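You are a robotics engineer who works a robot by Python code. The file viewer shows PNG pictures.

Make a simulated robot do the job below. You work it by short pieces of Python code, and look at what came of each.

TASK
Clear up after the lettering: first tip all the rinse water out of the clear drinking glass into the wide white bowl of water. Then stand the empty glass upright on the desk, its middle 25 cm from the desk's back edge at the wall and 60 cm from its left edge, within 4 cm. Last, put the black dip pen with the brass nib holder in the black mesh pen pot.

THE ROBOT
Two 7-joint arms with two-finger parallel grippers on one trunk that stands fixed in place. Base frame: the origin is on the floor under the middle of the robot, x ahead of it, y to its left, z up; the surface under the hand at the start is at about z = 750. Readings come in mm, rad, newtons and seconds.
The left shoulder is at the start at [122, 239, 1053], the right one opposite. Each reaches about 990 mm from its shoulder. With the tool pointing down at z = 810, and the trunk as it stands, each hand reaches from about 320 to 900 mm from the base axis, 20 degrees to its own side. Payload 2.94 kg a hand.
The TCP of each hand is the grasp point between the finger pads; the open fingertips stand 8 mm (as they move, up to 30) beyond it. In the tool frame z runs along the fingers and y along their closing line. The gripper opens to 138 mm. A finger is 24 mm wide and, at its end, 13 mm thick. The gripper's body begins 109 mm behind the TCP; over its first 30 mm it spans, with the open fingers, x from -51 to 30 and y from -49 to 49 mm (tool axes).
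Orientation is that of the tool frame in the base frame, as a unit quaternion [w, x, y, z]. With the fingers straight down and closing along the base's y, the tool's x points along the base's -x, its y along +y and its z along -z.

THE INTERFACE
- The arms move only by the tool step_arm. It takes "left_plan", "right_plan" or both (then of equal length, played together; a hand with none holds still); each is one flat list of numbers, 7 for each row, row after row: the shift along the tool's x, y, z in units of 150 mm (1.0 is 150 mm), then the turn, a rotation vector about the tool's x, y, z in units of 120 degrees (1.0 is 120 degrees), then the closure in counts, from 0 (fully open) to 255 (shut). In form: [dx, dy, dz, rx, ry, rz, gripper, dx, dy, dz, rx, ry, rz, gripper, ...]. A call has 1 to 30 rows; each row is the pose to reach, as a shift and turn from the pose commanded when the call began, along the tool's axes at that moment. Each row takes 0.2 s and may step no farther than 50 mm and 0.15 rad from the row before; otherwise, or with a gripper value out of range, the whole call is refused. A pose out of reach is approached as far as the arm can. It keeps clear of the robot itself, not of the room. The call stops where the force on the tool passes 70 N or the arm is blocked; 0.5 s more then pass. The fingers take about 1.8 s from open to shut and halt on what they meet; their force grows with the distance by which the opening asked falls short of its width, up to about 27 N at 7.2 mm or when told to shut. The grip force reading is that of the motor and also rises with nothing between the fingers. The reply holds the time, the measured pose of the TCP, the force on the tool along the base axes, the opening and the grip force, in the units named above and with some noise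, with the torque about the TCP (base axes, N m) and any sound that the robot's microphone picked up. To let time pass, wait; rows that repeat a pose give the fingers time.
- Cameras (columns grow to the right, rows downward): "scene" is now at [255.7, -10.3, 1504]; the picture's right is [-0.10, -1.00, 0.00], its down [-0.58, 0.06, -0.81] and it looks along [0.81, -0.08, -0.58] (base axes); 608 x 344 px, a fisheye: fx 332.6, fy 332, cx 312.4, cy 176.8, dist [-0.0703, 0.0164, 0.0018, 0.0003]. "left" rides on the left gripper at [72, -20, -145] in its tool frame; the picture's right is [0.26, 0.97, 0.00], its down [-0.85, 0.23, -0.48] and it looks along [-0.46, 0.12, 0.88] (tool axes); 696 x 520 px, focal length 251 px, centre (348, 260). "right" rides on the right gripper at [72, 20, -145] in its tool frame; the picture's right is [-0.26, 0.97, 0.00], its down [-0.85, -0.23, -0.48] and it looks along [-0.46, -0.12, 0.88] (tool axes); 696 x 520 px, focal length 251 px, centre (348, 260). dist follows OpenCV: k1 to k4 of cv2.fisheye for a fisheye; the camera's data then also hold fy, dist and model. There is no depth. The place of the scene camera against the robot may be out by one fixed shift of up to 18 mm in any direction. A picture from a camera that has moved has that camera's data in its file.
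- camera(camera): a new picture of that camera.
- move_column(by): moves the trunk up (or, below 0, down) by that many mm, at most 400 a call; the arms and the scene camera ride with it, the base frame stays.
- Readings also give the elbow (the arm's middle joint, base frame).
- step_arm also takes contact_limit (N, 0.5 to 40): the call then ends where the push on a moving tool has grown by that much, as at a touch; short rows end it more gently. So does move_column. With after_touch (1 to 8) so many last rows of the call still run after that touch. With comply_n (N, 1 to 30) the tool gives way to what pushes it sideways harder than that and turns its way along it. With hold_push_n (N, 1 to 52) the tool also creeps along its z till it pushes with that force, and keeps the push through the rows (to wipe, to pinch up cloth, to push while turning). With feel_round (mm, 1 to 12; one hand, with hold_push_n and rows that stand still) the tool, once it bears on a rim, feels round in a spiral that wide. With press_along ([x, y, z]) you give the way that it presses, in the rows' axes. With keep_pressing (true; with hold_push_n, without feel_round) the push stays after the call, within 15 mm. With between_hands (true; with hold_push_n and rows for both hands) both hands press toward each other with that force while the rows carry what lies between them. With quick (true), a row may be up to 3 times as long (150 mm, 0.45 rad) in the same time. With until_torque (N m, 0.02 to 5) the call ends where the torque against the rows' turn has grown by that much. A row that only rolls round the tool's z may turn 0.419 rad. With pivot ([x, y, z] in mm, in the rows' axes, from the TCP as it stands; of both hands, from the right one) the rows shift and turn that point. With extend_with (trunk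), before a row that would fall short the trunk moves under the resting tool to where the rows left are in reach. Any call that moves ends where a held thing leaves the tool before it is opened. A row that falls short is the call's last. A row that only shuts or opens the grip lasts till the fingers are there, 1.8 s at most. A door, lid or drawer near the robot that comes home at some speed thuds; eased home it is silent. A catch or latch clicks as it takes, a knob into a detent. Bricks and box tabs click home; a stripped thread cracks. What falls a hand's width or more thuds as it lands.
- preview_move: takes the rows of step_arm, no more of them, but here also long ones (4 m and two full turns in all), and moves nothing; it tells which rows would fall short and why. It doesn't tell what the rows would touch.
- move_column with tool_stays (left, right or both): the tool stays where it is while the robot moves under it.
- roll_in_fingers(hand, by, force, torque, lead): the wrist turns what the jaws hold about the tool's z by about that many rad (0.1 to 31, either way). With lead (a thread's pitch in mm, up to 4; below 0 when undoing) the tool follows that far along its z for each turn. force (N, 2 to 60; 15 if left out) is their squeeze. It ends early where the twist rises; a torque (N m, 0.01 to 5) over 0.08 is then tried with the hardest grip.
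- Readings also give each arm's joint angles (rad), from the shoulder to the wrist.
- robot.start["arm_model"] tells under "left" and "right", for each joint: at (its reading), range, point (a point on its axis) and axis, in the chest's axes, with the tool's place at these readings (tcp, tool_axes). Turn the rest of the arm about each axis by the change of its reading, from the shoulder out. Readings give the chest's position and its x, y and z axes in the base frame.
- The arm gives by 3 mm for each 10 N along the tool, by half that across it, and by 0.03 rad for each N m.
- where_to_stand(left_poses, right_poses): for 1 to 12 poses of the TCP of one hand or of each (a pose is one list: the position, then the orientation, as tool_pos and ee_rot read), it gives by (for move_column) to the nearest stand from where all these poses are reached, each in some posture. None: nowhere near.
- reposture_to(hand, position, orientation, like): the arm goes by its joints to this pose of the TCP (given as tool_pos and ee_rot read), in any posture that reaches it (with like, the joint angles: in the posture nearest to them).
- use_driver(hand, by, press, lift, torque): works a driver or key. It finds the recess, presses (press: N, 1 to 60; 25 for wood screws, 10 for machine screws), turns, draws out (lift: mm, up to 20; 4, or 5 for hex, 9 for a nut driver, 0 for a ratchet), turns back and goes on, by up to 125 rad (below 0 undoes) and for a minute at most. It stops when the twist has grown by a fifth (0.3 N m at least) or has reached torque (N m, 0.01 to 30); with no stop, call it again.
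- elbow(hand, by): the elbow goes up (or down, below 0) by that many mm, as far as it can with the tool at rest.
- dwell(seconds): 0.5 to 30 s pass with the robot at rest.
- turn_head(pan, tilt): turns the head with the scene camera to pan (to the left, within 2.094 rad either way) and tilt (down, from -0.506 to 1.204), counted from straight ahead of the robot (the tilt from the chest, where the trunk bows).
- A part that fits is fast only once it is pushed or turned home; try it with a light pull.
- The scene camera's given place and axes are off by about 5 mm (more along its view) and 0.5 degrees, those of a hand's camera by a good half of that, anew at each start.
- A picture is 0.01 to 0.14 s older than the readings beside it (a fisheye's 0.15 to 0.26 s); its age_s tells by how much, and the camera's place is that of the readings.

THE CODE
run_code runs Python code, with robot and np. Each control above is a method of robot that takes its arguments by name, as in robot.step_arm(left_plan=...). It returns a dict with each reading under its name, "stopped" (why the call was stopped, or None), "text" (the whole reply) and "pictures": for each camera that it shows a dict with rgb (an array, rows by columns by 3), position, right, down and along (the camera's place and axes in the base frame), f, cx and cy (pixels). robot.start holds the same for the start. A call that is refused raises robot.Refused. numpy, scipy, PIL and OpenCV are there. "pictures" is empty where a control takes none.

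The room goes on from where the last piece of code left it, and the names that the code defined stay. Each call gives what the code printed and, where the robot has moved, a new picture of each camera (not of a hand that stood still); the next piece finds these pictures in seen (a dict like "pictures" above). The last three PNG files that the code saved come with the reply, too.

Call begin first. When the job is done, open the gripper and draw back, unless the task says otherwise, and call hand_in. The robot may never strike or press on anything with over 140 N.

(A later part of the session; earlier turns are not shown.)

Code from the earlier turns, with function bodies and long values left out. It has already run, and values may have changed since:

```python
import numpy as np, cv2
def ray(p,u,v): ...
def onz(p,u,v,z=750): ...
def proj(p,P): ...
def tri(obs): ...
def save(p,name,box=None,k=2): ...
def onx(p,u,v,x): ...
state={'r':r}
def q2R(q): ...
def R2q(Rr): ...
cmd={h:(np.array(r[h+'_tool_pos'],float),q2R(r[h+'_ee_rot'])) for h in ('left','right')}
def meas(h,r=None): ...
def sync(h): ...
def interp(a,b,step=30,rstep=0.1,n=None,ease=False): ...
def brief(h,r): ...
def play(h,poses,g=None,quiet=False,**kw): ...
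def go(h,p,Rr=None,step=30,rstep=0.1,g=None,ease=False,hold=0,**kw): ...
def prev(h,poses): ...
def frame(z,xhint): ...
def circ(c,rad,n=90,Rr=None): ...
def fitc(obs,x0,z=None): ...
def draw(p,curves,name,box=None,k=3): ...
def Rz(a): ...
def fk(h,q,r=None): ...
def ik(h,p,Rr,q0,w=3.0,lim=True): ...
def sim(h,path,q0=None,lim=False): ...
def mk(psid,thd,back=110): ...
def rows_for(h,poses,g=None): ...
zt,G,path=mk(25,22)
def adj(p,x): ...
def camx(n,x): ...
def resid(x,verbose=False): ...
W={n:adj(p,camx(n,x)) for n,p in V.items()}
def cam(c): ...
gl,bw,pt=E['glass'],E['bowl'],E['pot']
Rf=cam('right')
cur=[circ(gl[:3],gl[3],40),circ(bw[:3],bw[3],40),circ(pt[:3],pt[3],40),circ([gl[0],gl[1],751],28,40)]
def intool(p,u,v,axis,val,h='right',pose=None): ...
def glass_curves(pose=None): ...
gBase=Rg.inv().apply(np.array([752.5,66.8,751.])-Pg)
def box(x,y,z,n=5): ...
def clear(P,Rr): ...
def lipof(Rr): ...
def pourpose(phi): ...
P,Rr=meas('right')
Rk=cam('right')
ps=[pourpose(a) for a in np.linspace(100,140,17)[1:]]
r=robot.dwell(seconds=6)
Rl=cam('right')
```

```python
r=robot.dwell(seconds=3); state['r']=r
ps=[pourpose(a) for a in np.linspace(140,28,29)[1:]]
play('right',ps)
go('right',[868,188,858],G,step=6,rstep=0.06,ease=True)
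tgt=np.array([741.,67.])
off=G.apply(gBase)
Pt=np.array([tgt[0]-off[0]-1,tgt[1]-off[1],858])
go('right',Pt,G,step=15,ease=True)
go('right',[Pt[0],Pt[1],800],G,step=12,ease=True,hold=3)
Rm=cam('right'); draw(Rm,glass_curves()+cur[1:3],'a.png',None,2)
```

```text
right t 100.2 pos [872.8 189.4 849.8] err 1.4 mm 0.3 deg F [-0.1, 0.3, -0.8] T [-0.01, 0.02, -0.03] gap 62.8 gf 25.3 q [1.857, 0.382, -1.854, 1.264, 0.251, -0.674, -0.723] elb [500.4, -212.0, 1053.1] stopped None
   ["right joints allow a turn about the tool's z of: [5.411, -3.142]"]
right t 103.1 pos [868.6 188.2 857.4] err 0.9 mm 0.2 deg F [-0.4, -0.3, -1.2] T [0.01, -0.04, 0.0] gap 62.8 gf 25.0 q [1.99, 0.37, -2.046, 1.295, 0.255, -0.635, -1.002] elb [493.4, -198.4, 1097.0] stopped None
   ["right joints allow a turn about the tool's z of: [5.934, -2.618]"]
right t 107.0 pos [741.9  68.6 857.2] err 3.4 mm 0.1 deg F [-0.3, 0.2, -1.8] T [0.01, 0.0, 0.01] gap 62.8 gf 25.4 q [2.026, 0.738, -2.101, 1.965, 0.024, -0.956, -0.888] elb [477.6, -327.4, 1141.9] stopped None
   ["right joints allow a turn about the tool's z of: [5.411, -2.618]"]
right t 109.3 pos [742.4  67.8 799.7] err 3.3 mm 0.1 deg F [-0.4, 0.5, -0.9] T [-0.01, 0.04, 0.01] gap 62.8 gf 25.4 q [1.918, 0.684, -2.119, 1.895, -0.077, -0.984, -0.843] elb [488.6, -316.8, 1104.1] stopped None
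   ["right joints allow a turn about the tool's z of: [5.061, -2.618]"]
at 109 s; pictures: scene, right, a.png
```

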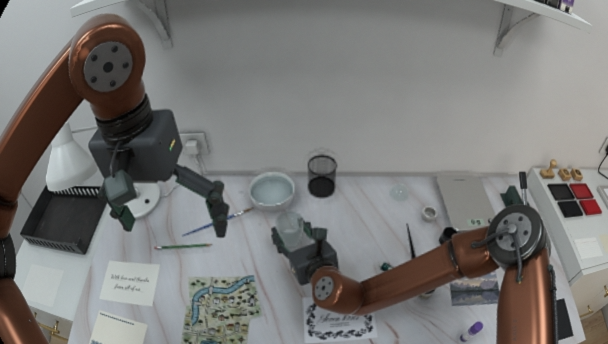

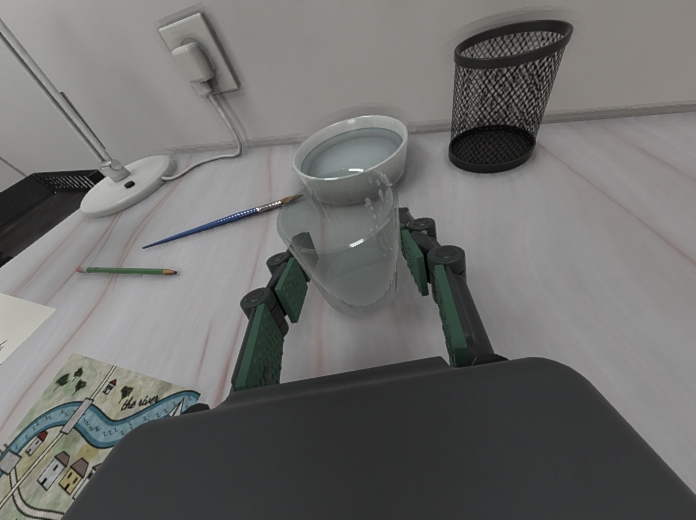

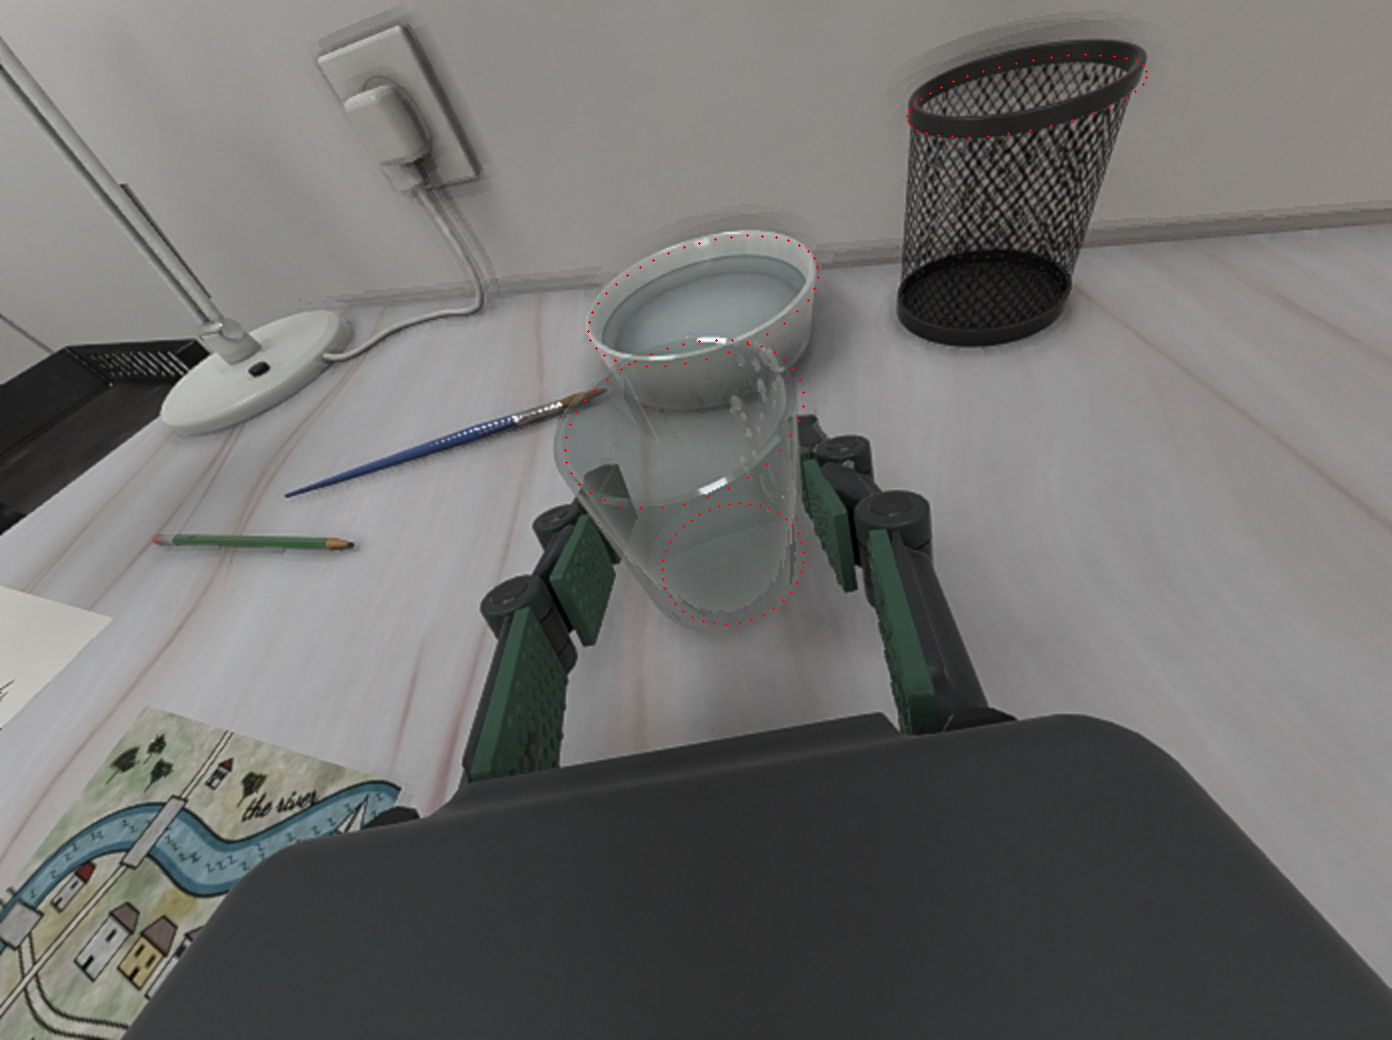

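```python
go('right',[Pt[0],Pt[1],789],G,step=3)
r=go('right',[Pt[0],Pt[1],783.5],G,step=0.7,contact_limit=3)
r=robot.dwell(seconds=1.0); state['r']=r; brief('right',r)
```

```text
right t 110.5 pos [740.8  68.1 788.1] err 2.3 mm 0.1 deg F [-0.6, -0.2, -1.3] T [0.0, 0.01, 0.0] gap 62.8 gf 25.6 q [1.895, 0.674, -2.122, 1.88, -0.094, -0.99, -0.836] elb [489.4, -316.5, 1091.7] stopped None
   ["right joints allow a turn about the tool's z of: [5.061, -2.618]"]
right t 112.7 pos [739.9  69.1 786.6] err 4.0 mm 0.2 deg F [0.5, -0.1, -0.9] T [-0.02, 0.01, 0.01] gap 62.8 gf 25.5 q [1.89, 0.668, -2.121, 1.874, -0.096, -0.99, -0.838] elb [491.5, -316.6, 1088.5] stopped stopped in row 8 (right hand): the force on the tool changed by as much as was asked; the commanded pose now lies on the row's line, as far along as the tool got
   ["right joints allow a turn about the tool's z of: [5.061, -2.618]", "stopped in row 8 (right hand): the force on the tool changed by as much as was asked; the commanded pose now lies on the row's line, as far along as the tool got"]
right t 113.7 pos [738.9  66.9 786.3] err 2.4 mm 0.1 deg F [0.2, 0.1, -1.2] T [-0.03, -0.02, 0.03] gap 62.8 gf 25.2 q [1.89, 0.672, -2.121, 1.876, -0.098, -0.991, -0.836] elb [490.2, -315.3, 1086.4] stopped None
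at 114 s; pictures: scene, right
```

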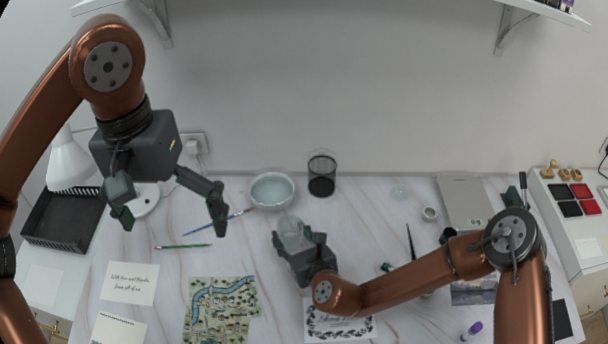

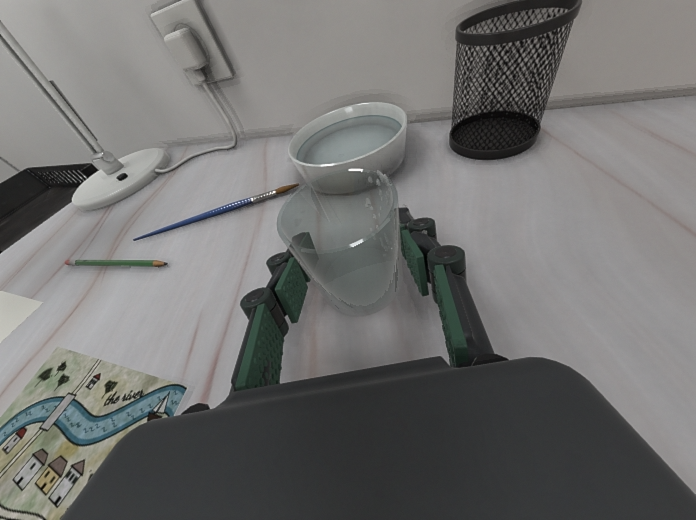

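```python
sync('right')
P,Rr=cmd['right']
go('right',P+[0,0,-0.9],Rr,hold=3)
play('right',[cmd['right']]*6,g=[150,130,110,80,40,40])
P,Rr=cmd['right']
go('right',P-100*zt+[0,0,10],G,step=12,ease=True)
Rn=cam('right')
draw(Rn,[circ([741,67,825.5],34.2,40),circ([741,67,751],28.5,40)],'a.png',(240,80,480,320),4)
```

```text
right t 114.6 pos [739.4  67.1 786.1] err 0.9 mm 0.2 deg F [0.3, 0.7, 3.5] T [-0.12, -0.03, 0.0] gap 62.8 gf 25.5 q [1.89, 0.668, -2.122, 1.874, -0.098, -0.991, -0.838] elb [490.2, -315.3, 1086.4] stopped None
   ["right joints allow a turn about the tool's z of: [5.061, -2.618]"]
right t 117.7 pos [740.5  67.3 785.3] err 1.7 mm 0.2 deg F [-0.1, -0.3, 0.4] T [0.02, -0.02, -0.01] gap 116.8 gf 0.0 q [1.888, 0.67, -2.119, 1.874, -0.098, -0.988, -0.838] elb [490.2, -315.3, 1086.4] stopped None
   ["right joints allow a turn about the tool's z of: [5.061, -2.618]"]
right t 120.8 pos [655.6  27.3 831.9] err 1.3 mm 0.1 deg F [-0.3, -0.9, 0.8] T [0.04, -0.01, -0.03] gap 116.8 gf 0.0 q [1.969, 0.822, -2.15, 2.232, -0.096, -1.178, -0.873] elb [473.1, -361.8, 1130.0] stopped None
   ["right joints allow a turn about the tool's z of: [5.411, -2.618]"]
at 121 s; pictures: scene, right, a.png
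```

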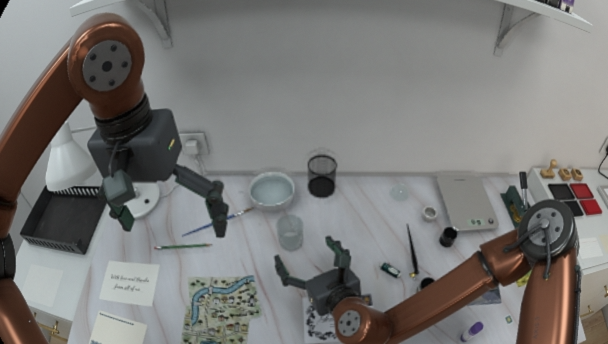

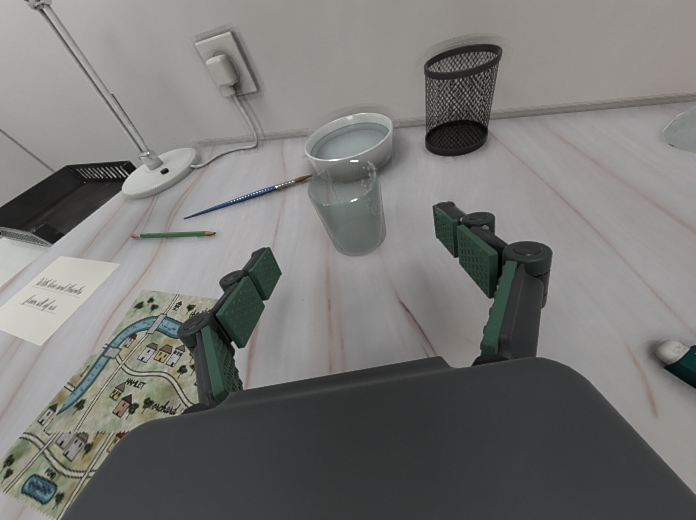

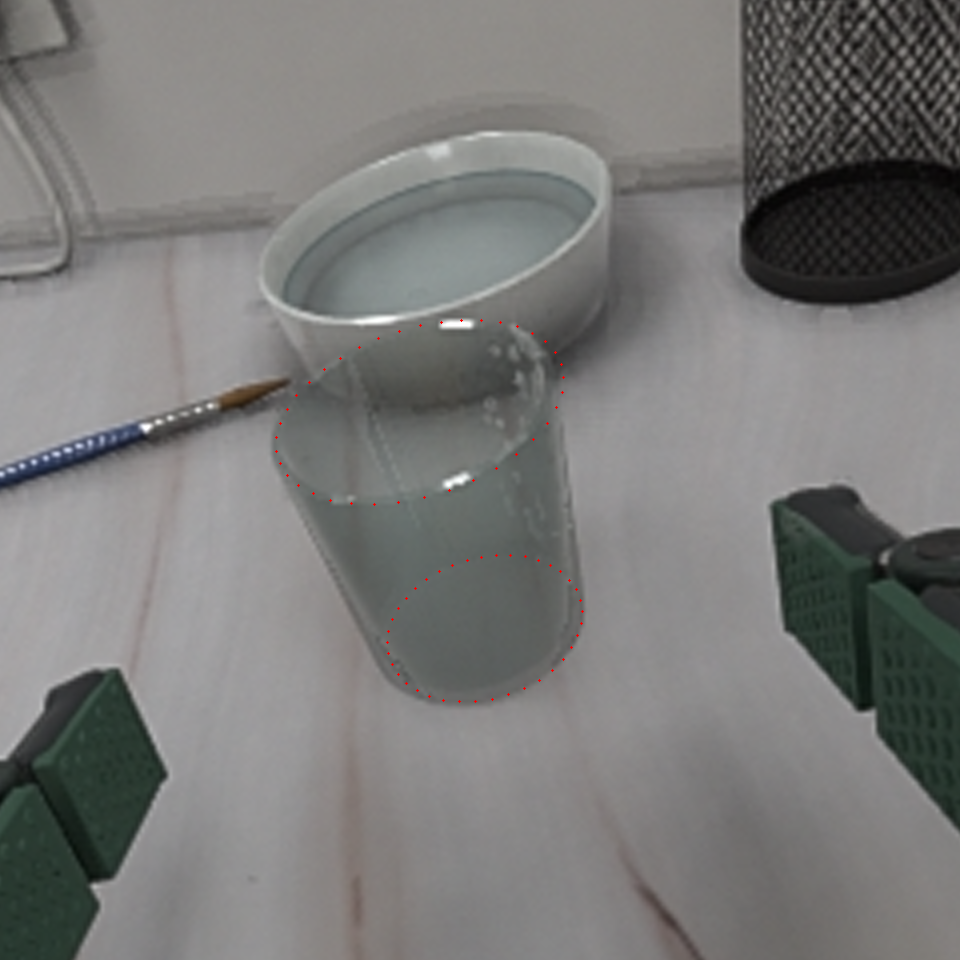

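```python
D2=frame([0,0,-1],[1,0,0])
p1=np.array([660,-10,930.]); p2=np.array([700,-250,930.])
psi2,th2=np.radians(55),np.radians(12)
z2=np.array([np.cos(psi2)*np.cos(th2),np.sin(psi2)*np.cos(th2),-np.sin(th2)]); G2=frame(z2,[0,0,1])
path=[(p1,G)]+interp((p1,G),(p2,D2),n=5)+[([729,-253,780],D2),([729,-253,950],D2)]+interp((np.array([729,-253,950.]),D2),([850,-120,1010],G2),n=5)+[([925,-35,1010],G2),([925,-35,880],G2)]
prev('right',path); sim('right',path)
go('right',p1,G,ease=True)
go('right',p2,D2,rstep=0.09,step=20,g=180)
Ro=cam('right'); save(Ro,'a.png')
```

```text
right hand would fall short: row 13, 14, 15 (row 13: joint 7 at its end (1 is at the shoulder); short by 35.0 mm and 0.297 rad; another posture of the arm reaches the last pose; with extend_with the robot looks for a place from which the rows are in reach)
[660. -10. 930.] 2.16 1.05 -2.14 2.35 0.04 -1.02 -0.97 e 0.0 elb [ 417.6 -418.  1198.8]
[668. -58. 930.] 2.34 1.14 -2.21 2.36 0.44 -0.81 -1.12 e 0.0 elb [ 376.8 -436.9 1242.7]
[ 676. -106.  930.] 2.55 1.15 -2.33 2.29 0.98 -0.63 -1.43 e 0.0 elb [ 343.2 -428.9 1287.5]
[ 684. -154.  930.] 2.59 1.14 -2.27 2.13 1.64 -0.72 -1.93 e 0.1 elb [ 337.5 -422.8 1297.6]
[ 692. -202.  930.] 2.50 1.12 -2.16 1.88 2.02 -1.00 -2.24 e 0.0 elb [ 355.6 -419.3 1283.1]
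[ 700. -250.  930.] 2.40 1.05 -2.11 1.58 2.23 -1.29 -2.43 e 0.0 elb [ 385.2 -401.8 1263.7]
[ 729 -253  780] 2.16 0.95 -2.15 1.53 2.13 -1.05 -2.42 e 0.0 elb [ 436.7 -385.6 1195.8]
[ 729 -253  950] 2.36 1.00 -2.07 1.41 2.25 -1.37 -2.50 e 0.0 elb [ 400.1 -384.4 1257.3]
[ 753.2 -226.4  962. ] 2.39 1.12 -2.04 1.59 2.14 -1.09 -2.57 e 0.0 elb [ 375.2 -421.8 1259.3]
[ 777.4 -199.8  974. ] 2.36 1.22 -2.01 1.72 2.02 -0.79 -2.65 e 0.0 elb [ 358.8 -454.2 1246.8]
[ 801.6 -173.2  986. ] 2.26 1.28 -1.95 1.79 1.94 -0.49 -2.80 e 0.0 elb [ 354.8 -477.5 1223.1]
[ 825.8 -146.6  998. ] 2.02 1.30 -1.72 1.76 2.03 -0.29 -3.15 e 0.1 elb [ 367.4 -495.6 1174. ]
[ 850. -120. 1010.] 1.56 1.20 -1.11 1.60 2.26 -0.36 -3.76 e 0.1 elb [ 394.4 -501.7 1069.1]
[ 925  -35 1010] 1.66 0.89 -1.13 1.25 2.20 -0.41 -3.78 e 0.0 elb [ 463.  -405.4 1057.8]
[925 -35 880] 1.43 0.79 -1.01 1.20 2.21 -0.39 -4.01 e 0.0 elb [ 461.4 -397.5  972.1]
right t 122.6 pos [660.7 -10.4 930.1] err 0.8 mm 0.1 deg F [0.2, -0.1, -0.7] T [0.01, 0.01, -0.04] gap 116.8 gf 0.0 q [2.162, 1.037, -2.145, 2.347, 0.031, -1.023, -0.956] elb [418.0, -416.5, 1201.2] stopped None
   ["right joints allow a turn about the tool's z of: [6.109, -2.443]"]
right t 126.0 pos [ 702.9 -250.4  927.3] err 4.0 mm 0.2 deg F [0.1, 0.1, 0.0] T [-0.01, 0.0, 0.02] gap 40.2 gf 0.1 q [2.334, 1.072, -2.016, 1.573, 2.171, -1.33, -2.405] elb [387.0, -413.5, 1249.8] stopped None
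   ["right joints allow a turn about the tool's z of: [5.585, -0.698]"]
at 126 s; pictures: scene, right, a.png
```

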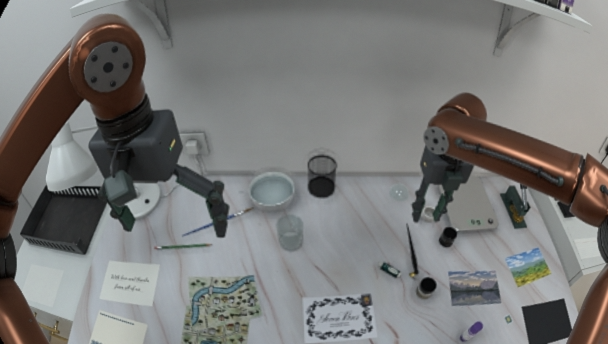

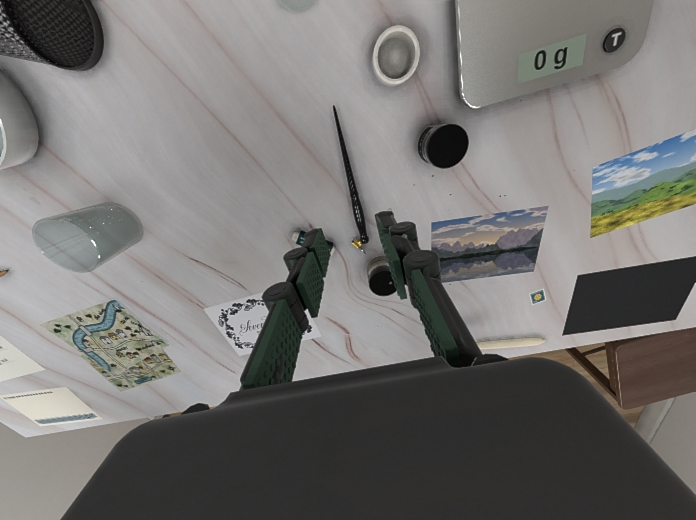

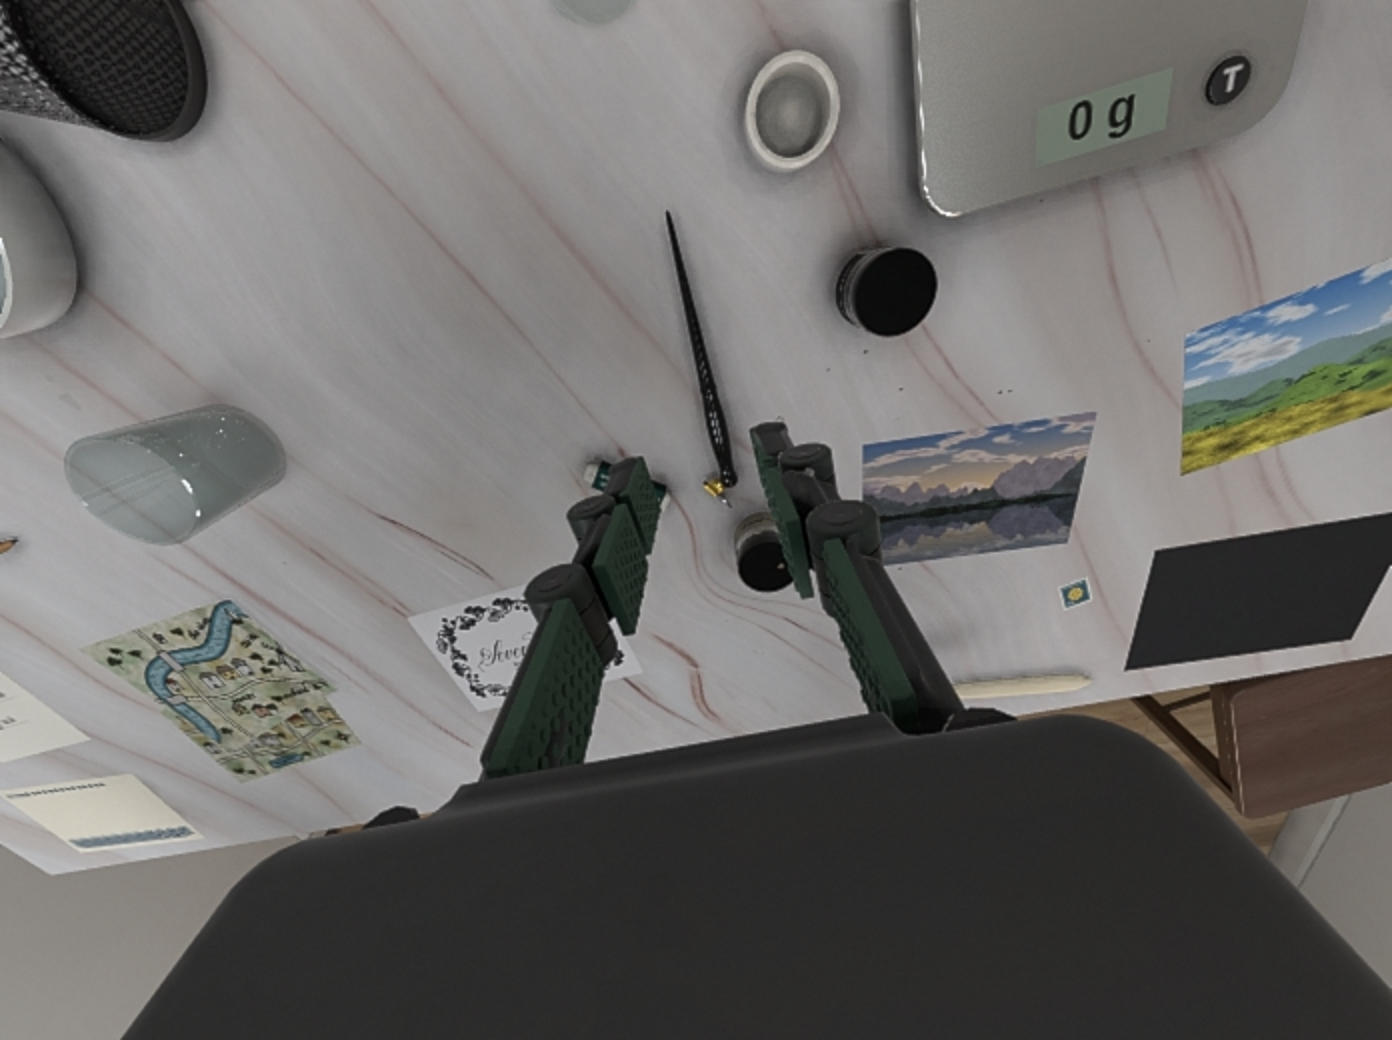

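```python
print('tail',onz(Ro,668/2,211/2,752.5),'head',onz(Ro,730/2,484/2,758), 'bottle',onz(Ro,891/2,291/2,800),onz(Ro,850/2,292/2,752))
D3=Rz(-1.7)*D2
go('right',[727,-253,830],D3,ease=True,step=20,g=200,hold=3)
Rp=cam('right'); save(Rp,'a.png',(220,0,520,340),4)
```

```text
tail [ 796.  -256.   752.5] head [ 629.3 -251.8  758. ] bottle [ 731.1 -356.2  800. ] [ 729.2 -348.   752. ]
right t 128.3 pos [ 729.6 -253.4  827.9] err 3.4 mm 0.2 deg F [0.3, 0.7, 0.3] T [0.03, 0.01, 0.02] gap 29.8 gf 0.1 q [2.166, 0.991, -2.054, 1.527, 2.1, -1.159, -2.384] elb [423.7, -400.9, 1207.3] stopped None
   ["right joints allow a turn about the tool's z of: [5.585, -0.698]"]
at 128 s; pictures: scene, right, a.png
```

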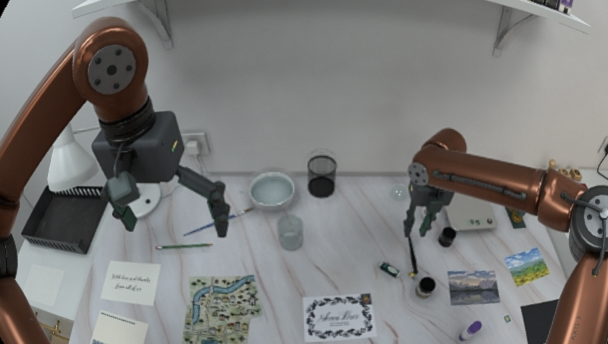

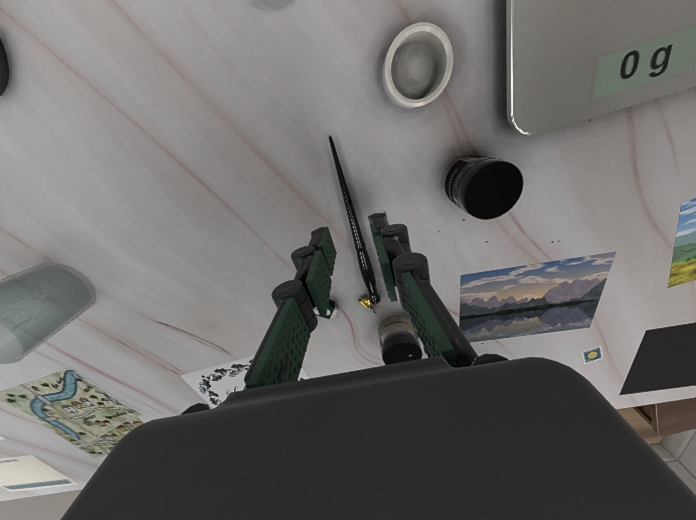

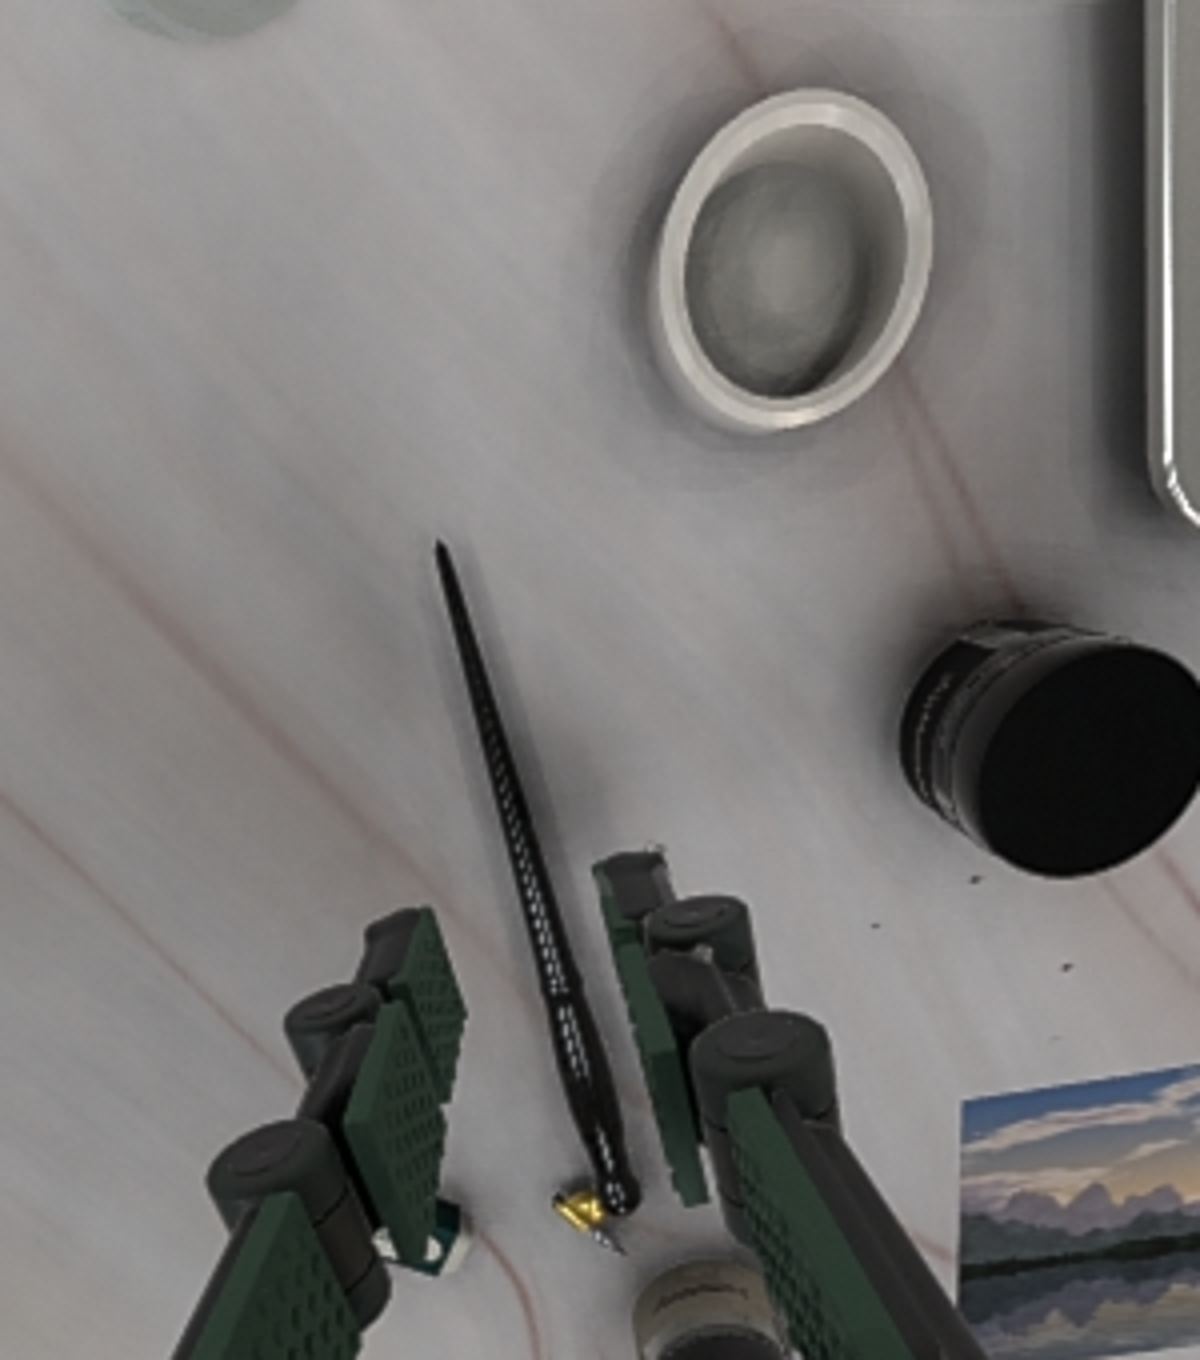

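```python
f=lambda u,v:(220+u/4,v/4)
print('tail',tri([(Rp,*f(440,541)),(Ro,334,105.5),(W['Ra'],353,212),(W['Rb'],228.5,225.5)]))
print('nib',tri([(Rp,*f(624,1253)),(W['Ra'],313,35),(W['Rb'],155.5,78.5),(W['Rc'],112.5,81)]))
print('head centre',tri([(Rp,*f(620,1196)),(Ro,364.5,239),(W['Ra'],316.5,63.5),(W['Rb'],163,102)]))
g_=Rp['rgb'].mean(2)
for v in range(145,295,12):
    uc=int(round(330+(v-135)*(375-330)/(299-135))); row=g_[v,uc-9:uc+10]; idx=np.where(row<70)[0]
    a,b=uc-9+idx.min(),uc-9+idx.max()+1
    A,B=onz(Rp,a,v+.5,755),onz(Rp,b,v+.5,755); print(v,(A+B)/2,'w %.1f'%abs(A[1]-B[1]))
for uv in [(430,908),(466,1015)]: print('L tip',intool(Rp,*f(*uv),1,-14.9))
print('L tip x=12',intool(Rp,*f(430,908),0,12),'R',intool(Rp,*f(594,866),0,12))
```

```text
tail (array([ 796.7, -255.4,  752. ]), [1.5, 0.9, 0.6, 1.3])
nib (array([ 610.8, -247.4,  756.3]), [1.4, 0.5, 2.0, 0.6])
head centre (array([ 633.4, -251.5,  758.5]), [0.7, 0.9, 0.8, 1.7])
145 [ 790.6 -254.8  755. ] w 2.3
157 [ 781.3 -254.3  755. ] w 4.0
169 [ 771.4 -254.1  755. ] w 4.9
181 [ 761.2 -254.   755. ] w 5.8
193 [ 750.5 -253.9  755. ] w 6.8
205 [ 739.  -254.6  755. ] w 9.5
217 [ 727.7 -253.2  755. ] w 8.0
229 [ 715.6 -252.6  755. ] w 8.2
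241 [ 702.7 -252.4  755. ] w 9.3
253 [ 689.2 -252.2  755. ] w 10.5
265 [ 675.1 -251.5  755. ] w 12.7
277 [ 660.1 -251.3  755. ] w 12.0
289 [ 644.5 -250.6  755. ] w 10.3
L tip [ 13.6 -14.9  18.6]
L tip [ -8.9 -14.9  19.2]
L tip x=12 [ 12.  -15.8  23.2] R [12.  15.  23.2]
at 128 s; pictures: none, as the robot has not moved
```

```python
D3=Rz(-1.4)*D2
go('right',[726,-253,792],D3,ease=True,step=10,g=217,hold=3)
Rq=cam('right'); save(Rq,'a.png',(270,100,450,340),5)
r=go('right',[726,-253,768],D3,step=1.0,contact_limit=3)
r=robot.dwell(seconds=0.8); state['r']=r; brief('right',r)
Rq2=cam('right'); save(Rq2,'b.png',(270,100,450,340),5)
```

```text
right t 130.2 pos [ 727.7 -253.9  788.8] err 3.7 mm 0.3 deg F [-0.4, 0.7, 0.9] T [-0.01, 0.04, 0.02] gap 19.8 gf 0.0 q [2.11, 0.974, -2.065, 1.541, 2.063, -1.094, -2.372] elb [433.1, -400.9, 1190.5] stopped None
   ["right joints allow a turn about the tool's z of: [5.585, -0.698]"]
right t 133.8 pos [ 728.1 -252.4  779.1] err 11.3 mm 0.4 deg F [-0.3, -1.5, 1.9] T [-0.01, 0.01, -0.01] gap 19.8 gf 0.0 q [2.089, 0.969, -2.059, 1.538, 2.051, -1.084, -2.368] elb [436.7, -396.8, 1184.3] stopped stopped in row 15 (right hand): the force on the tool changed by as much as was asked; the commanded pose now lies on the row's line, as far along as the tool got
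   ["right joints allow a turn about the tool's z of: [5.585, -0.698]", "stopped in row 15 (right hand): the force on the tool changed by as much as was asked; the commanded pose now lies on the row's line, as far along as the tool got"]
right t 134.6 pos [ 728.2 -252.4  779.1] err 0.1 mm 0.0 deg F [-0.8, -0.8, 1.6] T [0.0, 0.01, 0.0] gap 19.8 gf 0.0 q [2.089, 0.967, -2.059, 1.538, 2.051, -1.084, -2.368] elb [436.7, -396.8, 1184.3] stopped None
at 135 s; pictures: scene, right, a.png, b.png
```

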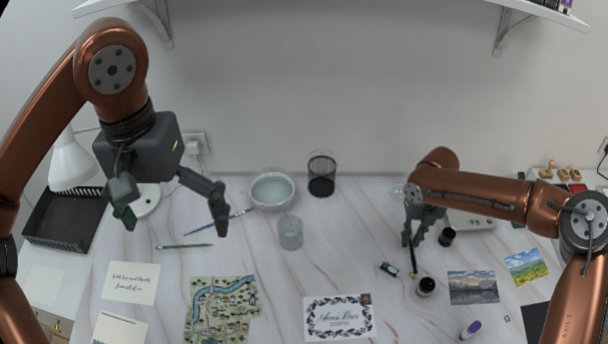

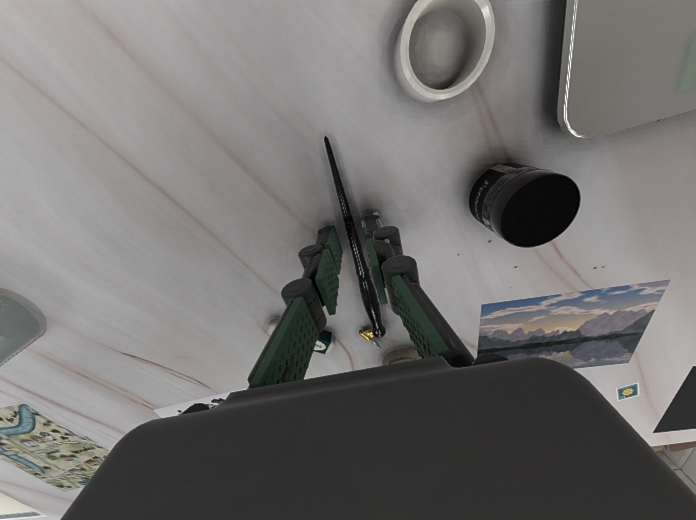

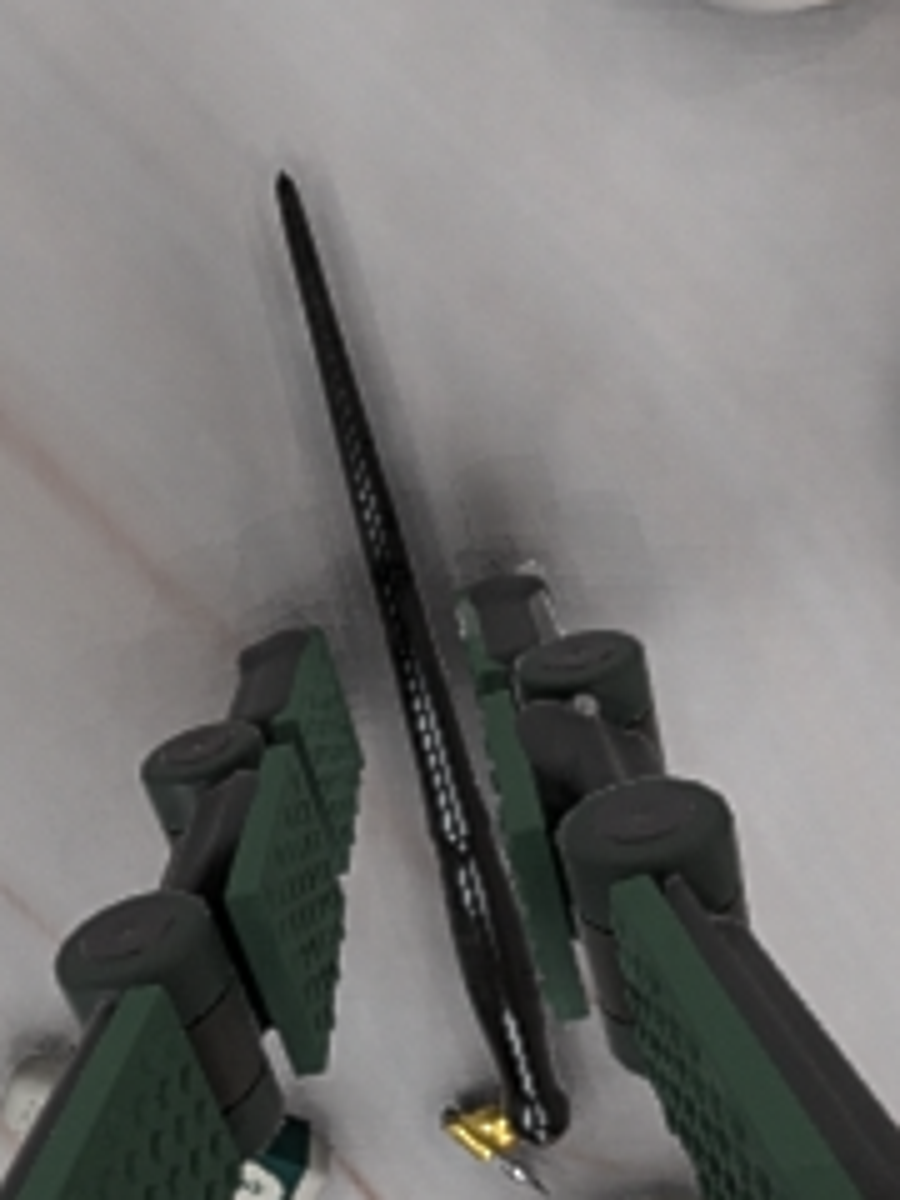

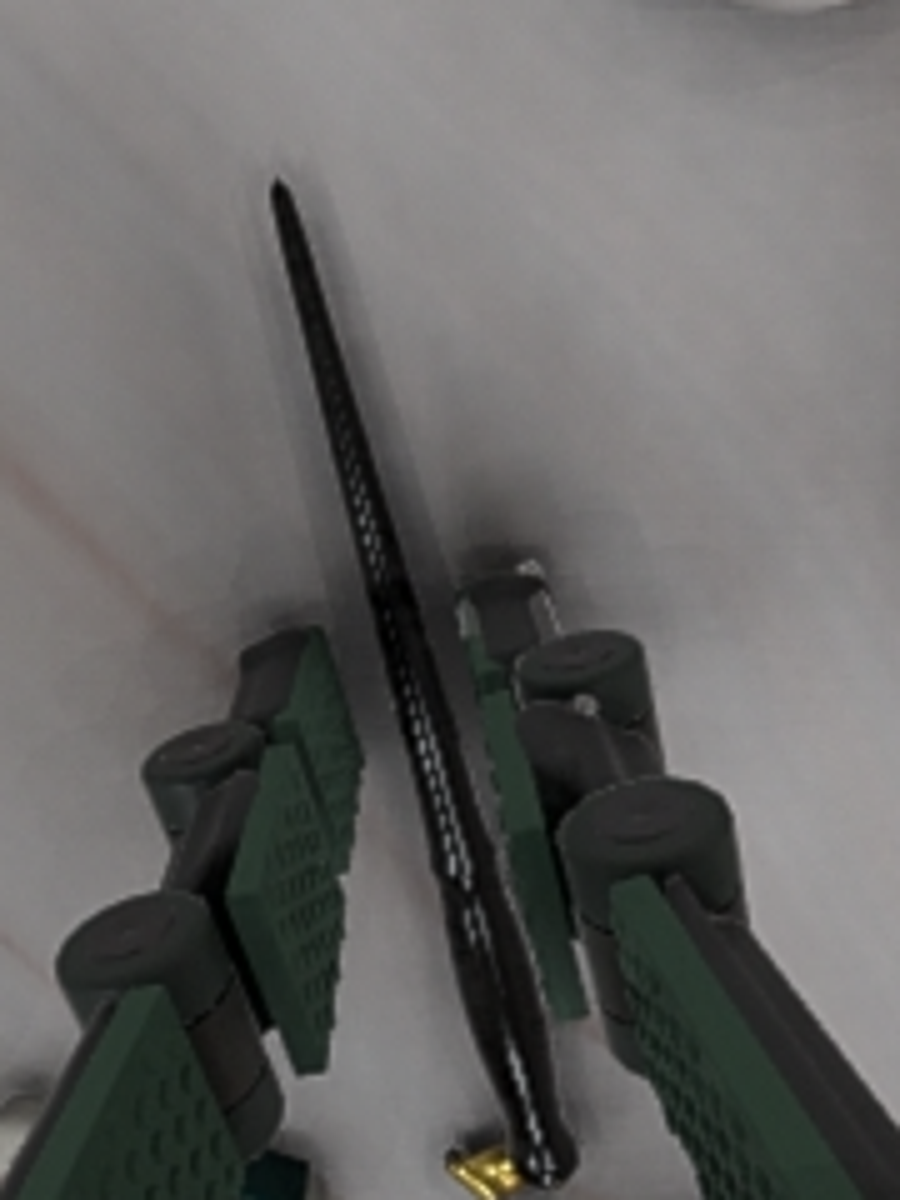

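```python
sync('right'); P,Rr=cmd['right']
go('right',P+[0,-0.4,1.2],Rr,hold=3)
r=play('right',[cmd['right']]*5,g=255)
r=robot.dwell(seconds=1.0); state['r']=r; brief('right',r)
Pp,Rp_=meas('right')
Rr1=cam('right'); save(Rr1,'a.png',(270,100,450,360),4)
go('right',cmd['right'][0]+[0,0,25],cmd['right'][1],step=5,ease=True,hold=3)
Rr2=cam('right'); save(Rr2,'b.png',(270,100,450,360),4)
```

```text
right t 135.4 pos [ 728.4 -253.3  780.4] err 0.5 mm 0.2 deg F [0.3, -0.8, 0.5] T [0.0, 0.0, -0.01] gap 19.8 gf 0.1 q [2.089, 0.972, -2.059, 1.541, 2.049, -1.084, -2.367] elb [435.4, -401.7, 1184.5] stopped None
   ["right joints allow a turn about the tool's z of: [5.585, -0.698]"]
right t 137.0 pos [ 728.6 -253.3  780.1] err 0.7 mm 0.2 deg F [-0.5, -0.9, -0.7] T [-0.02, -0.01, -0.01] gap 9.1 gf 27.1 q [2.089, 0.97, -2.059, 1.539, 2.049, -1.084, -2.367] elb [435.4, -401.7, 1184.5] stopped None
   ["right joints allow a turn about the tool's z of: [5.585, -0.698]"]
right t 138.0 pos [ 728.6 -253.3  780.1] err 0.7 mm 0.2 deg F [0.3, 0.3, 0.9] T [0.0, -0.02, -0.01] gap 9.1 gf 26.8 q [2.089, 0.97, -2.059, 1.539, 2.049, -1.084, -2.367] elb [435.4, -401.7, 1184.5] stopped None
right t 140.3 pos [ 730.3 -253.4  804.3] err 2.4 mm 0.2 deg F [0.7, -0.1, -0.4] T [-0.01, -0.01, -0.02] gap 9.1 gf 27.0 q [2.115, 0.988, -2.033, 1.536, 2.059, -1.134, -2.374] elb [433.5, -405.9, 1195.0] stopped None
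   ["right joints allow a turn about the tool's z of: [5.585, -0.698]"]
at 140 s; pictures: scene, right, a.png, b.png
```

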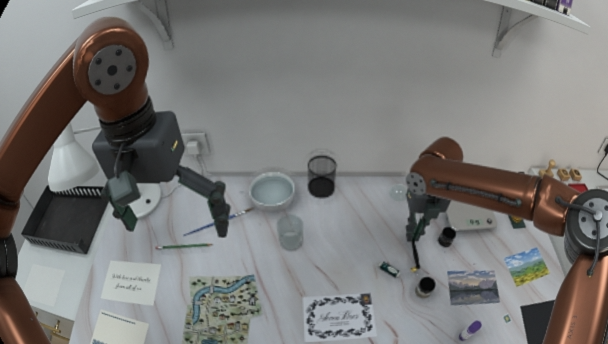

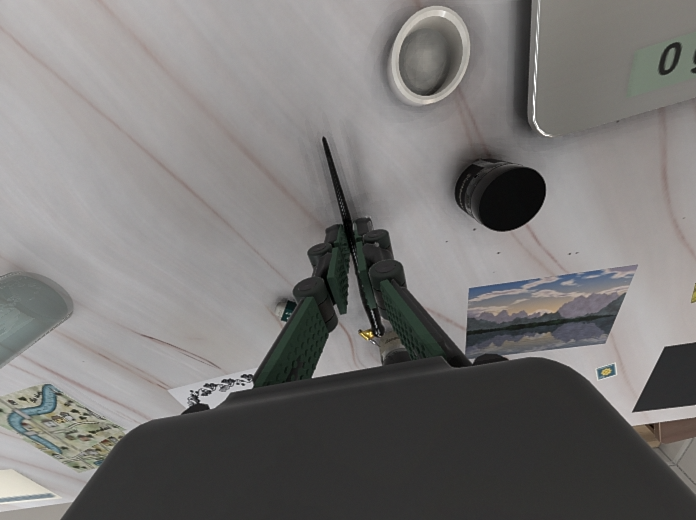

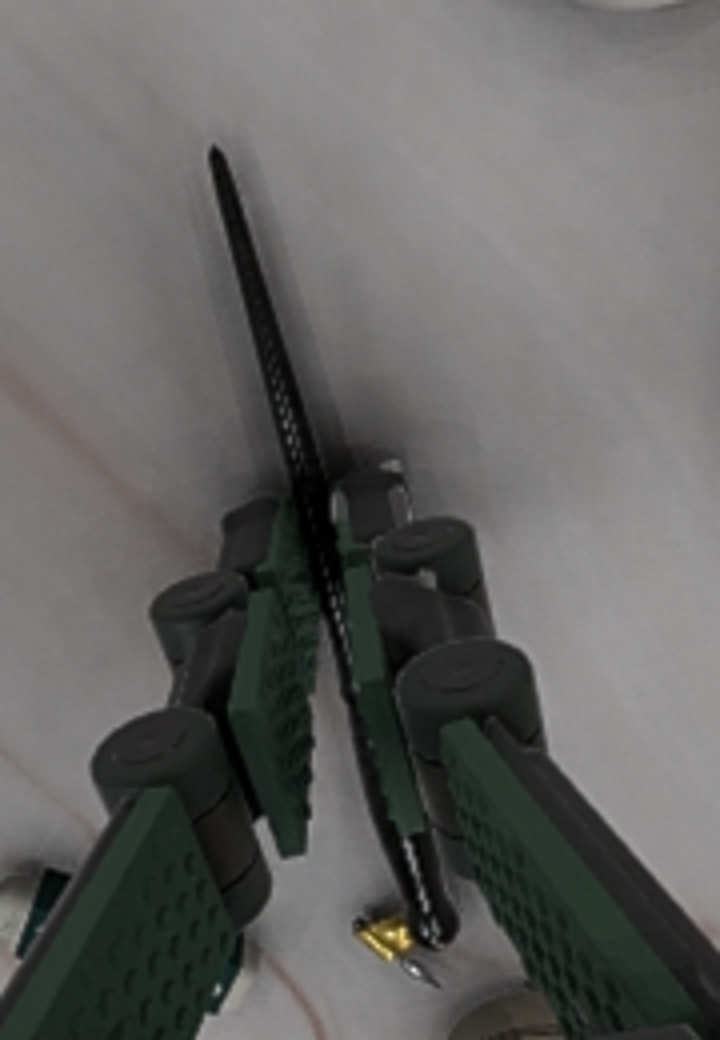

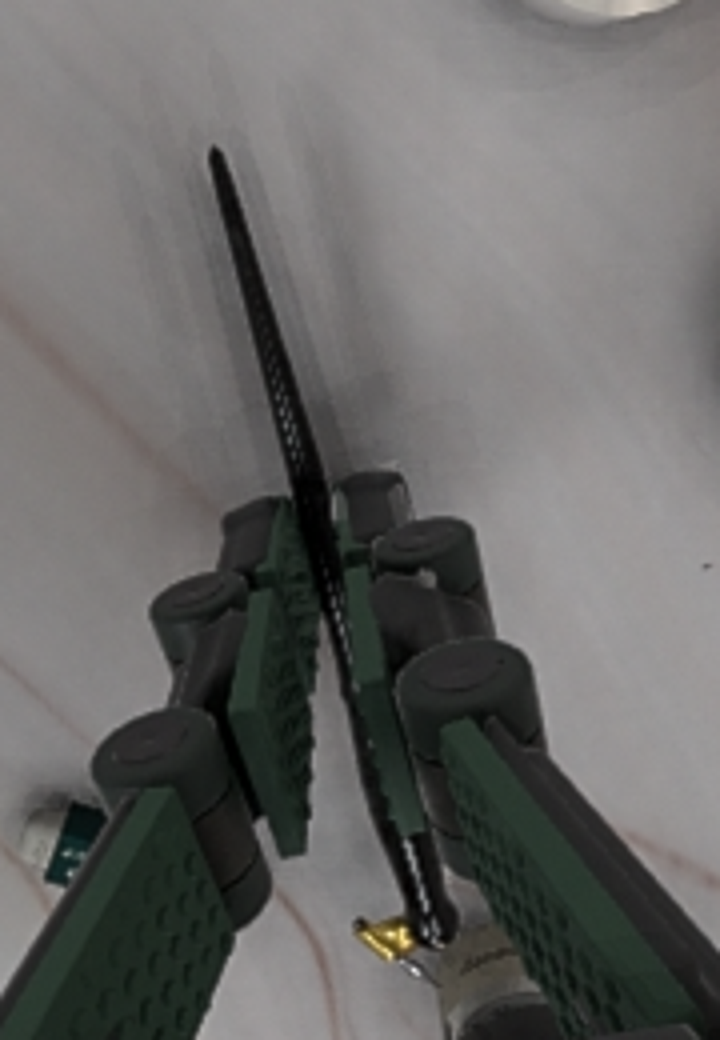

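```python
nib_t=Rp_.inv().apply(np.array([610.8,-247.4,756.3])-Pp); tail_t=Rp_.inv().apply(np.array([796.7,-255.4,752.])-Pp); print(nib_t,tail_t)
go('right',[730,-253,980],cmd['right'][1],step=20,ease=True)
def att(psid,thd,roll):
    a,b=np.radians(psid),np.radians(thd)
    return frame([np.cos(a)*np.cos(b),np.sin(a)*np.cos(b),-np.sin(b)],[0,0,1])*Rz(roll)
G3=att(22,8,-12)
ax=G3.apply(tail_t-nib_t); ax/=np.linalg.norm(ax); print('lean',np.degrees(np.arccos(ax[2])),np.degrees(np.arctan2(ax[1],ax[0])))
nibgoal=np.array([pt[0]+0,pt[1]-22,759.])
Pend=nibgoal-G3.apply(nib_t); print(Pend)
Pover=Pend+ax*125
pm=np.array([790,-110,1010.])
path=interp(cmd['right'],(pm,G3),n=8)+[(Pover,G3),(Pend,G3)]
prev('right',path); sim('right',path)
print('pot top',fitc([(Rf,[(907,90),(1165,30),(1100,14),(1000,33),(930,66)]),(Rm,[(910,105),(1147,55),(1090,40),(990,58)]),(W['Rc'],[(686,603),(811,603),(748,551),(750,655)]),(W['Rb'],[(766,605),(891,597),(828,551),(825,653)])],[935,-15,848,41]))
```

```text
[-117.9   -3.6   23.6] [68.1  0.7 28.2]
right t 143.6 pos [ 729.2 -255.2  978.8] err 2.6 mm 0.1 deg F [0.0, 0.4, -0.8] T [-0.02, -0.04, 0.01] gap 9.1 gf 27.3 q [2.311, 1.016, -1.941, 1.377, 2.187, -1.463, -2.463] elb [397.7, -393.6, 1257.6] stopped None
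   ["right joints allow a turn about the tool's z of: [5.76, -0.524]"]
lean 14.236420334142718 70.90763440171503
[921.  -20.  877.3]
every row is in reach
[ 737.5 -235.1  983.8] 2.35 1.08 -1.95 1.57 2.06 -1.27 -2.39 e 0.0 elb [ 379.4 -413.4 1265.1]
[ 745.  -217.2  987.5] 2.38 1.15 -1.97 1.75 1.88 -1.09 -2.30 e 0.0 elb [ 362.2 -433.2 1268.2]
[ 752.5 -199.4  991.2] 2.38 1.21 -1.99 1.90 1.64 -0.93 -2.16 e 0.0 elb [ 350.4 -451.2 1264.1]
[ 760.  -181.5  995. ] 2.33 1.26 -1.99 2.02 1.31 -0.82 -1.98 e 0.0 elb [ 346.  -468.8 1249.3]
[ 767.5 -163.6  998.8] 2.22 1.30 -1.94 2.10 0.93 -0.77 -1.80 e 0.0 elb [ 349.3 -485.2 1223.1]
[ 775.  -145.8 1002.5] 2.06 1.31 -1.87 2.12 0.55 -0.75 -1.63 e 0.0 elb [ 357.9 -497.4 1189.6]
[ 782.5 -127.9 1006.2] 1.89 1.29 -1.77 2.09 0.18 -0.74 -1.49 e 0.0 elb [ 369.1 -503.9 1152.3]
[ 790. -110. 1010.] 1.73 1.25 -1.68 2.01 -0.17 -0.73 -1.36 e 0.0 elb [ 381.3 -504.7 1113. ]
[931.1   9.  998.4] 1.78 0.78 -1.66 1.39 -0.08 -0.57 -1.38 e 0.0 elb [ 476.8 -359.4 1080.9]
[921.  -20.  877.3] 1.52 0.76 -1.57 1.33 -0.42 -0.56 -1.24 e 0.0 elb [ 467.5 -378.7  992.7]
[931.6 -14.8 850.   40.6] rms 1.6317007420340006
pot top [931.6 -14.8 850.   40.6]
at 144 s; pictures: scene, right
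```

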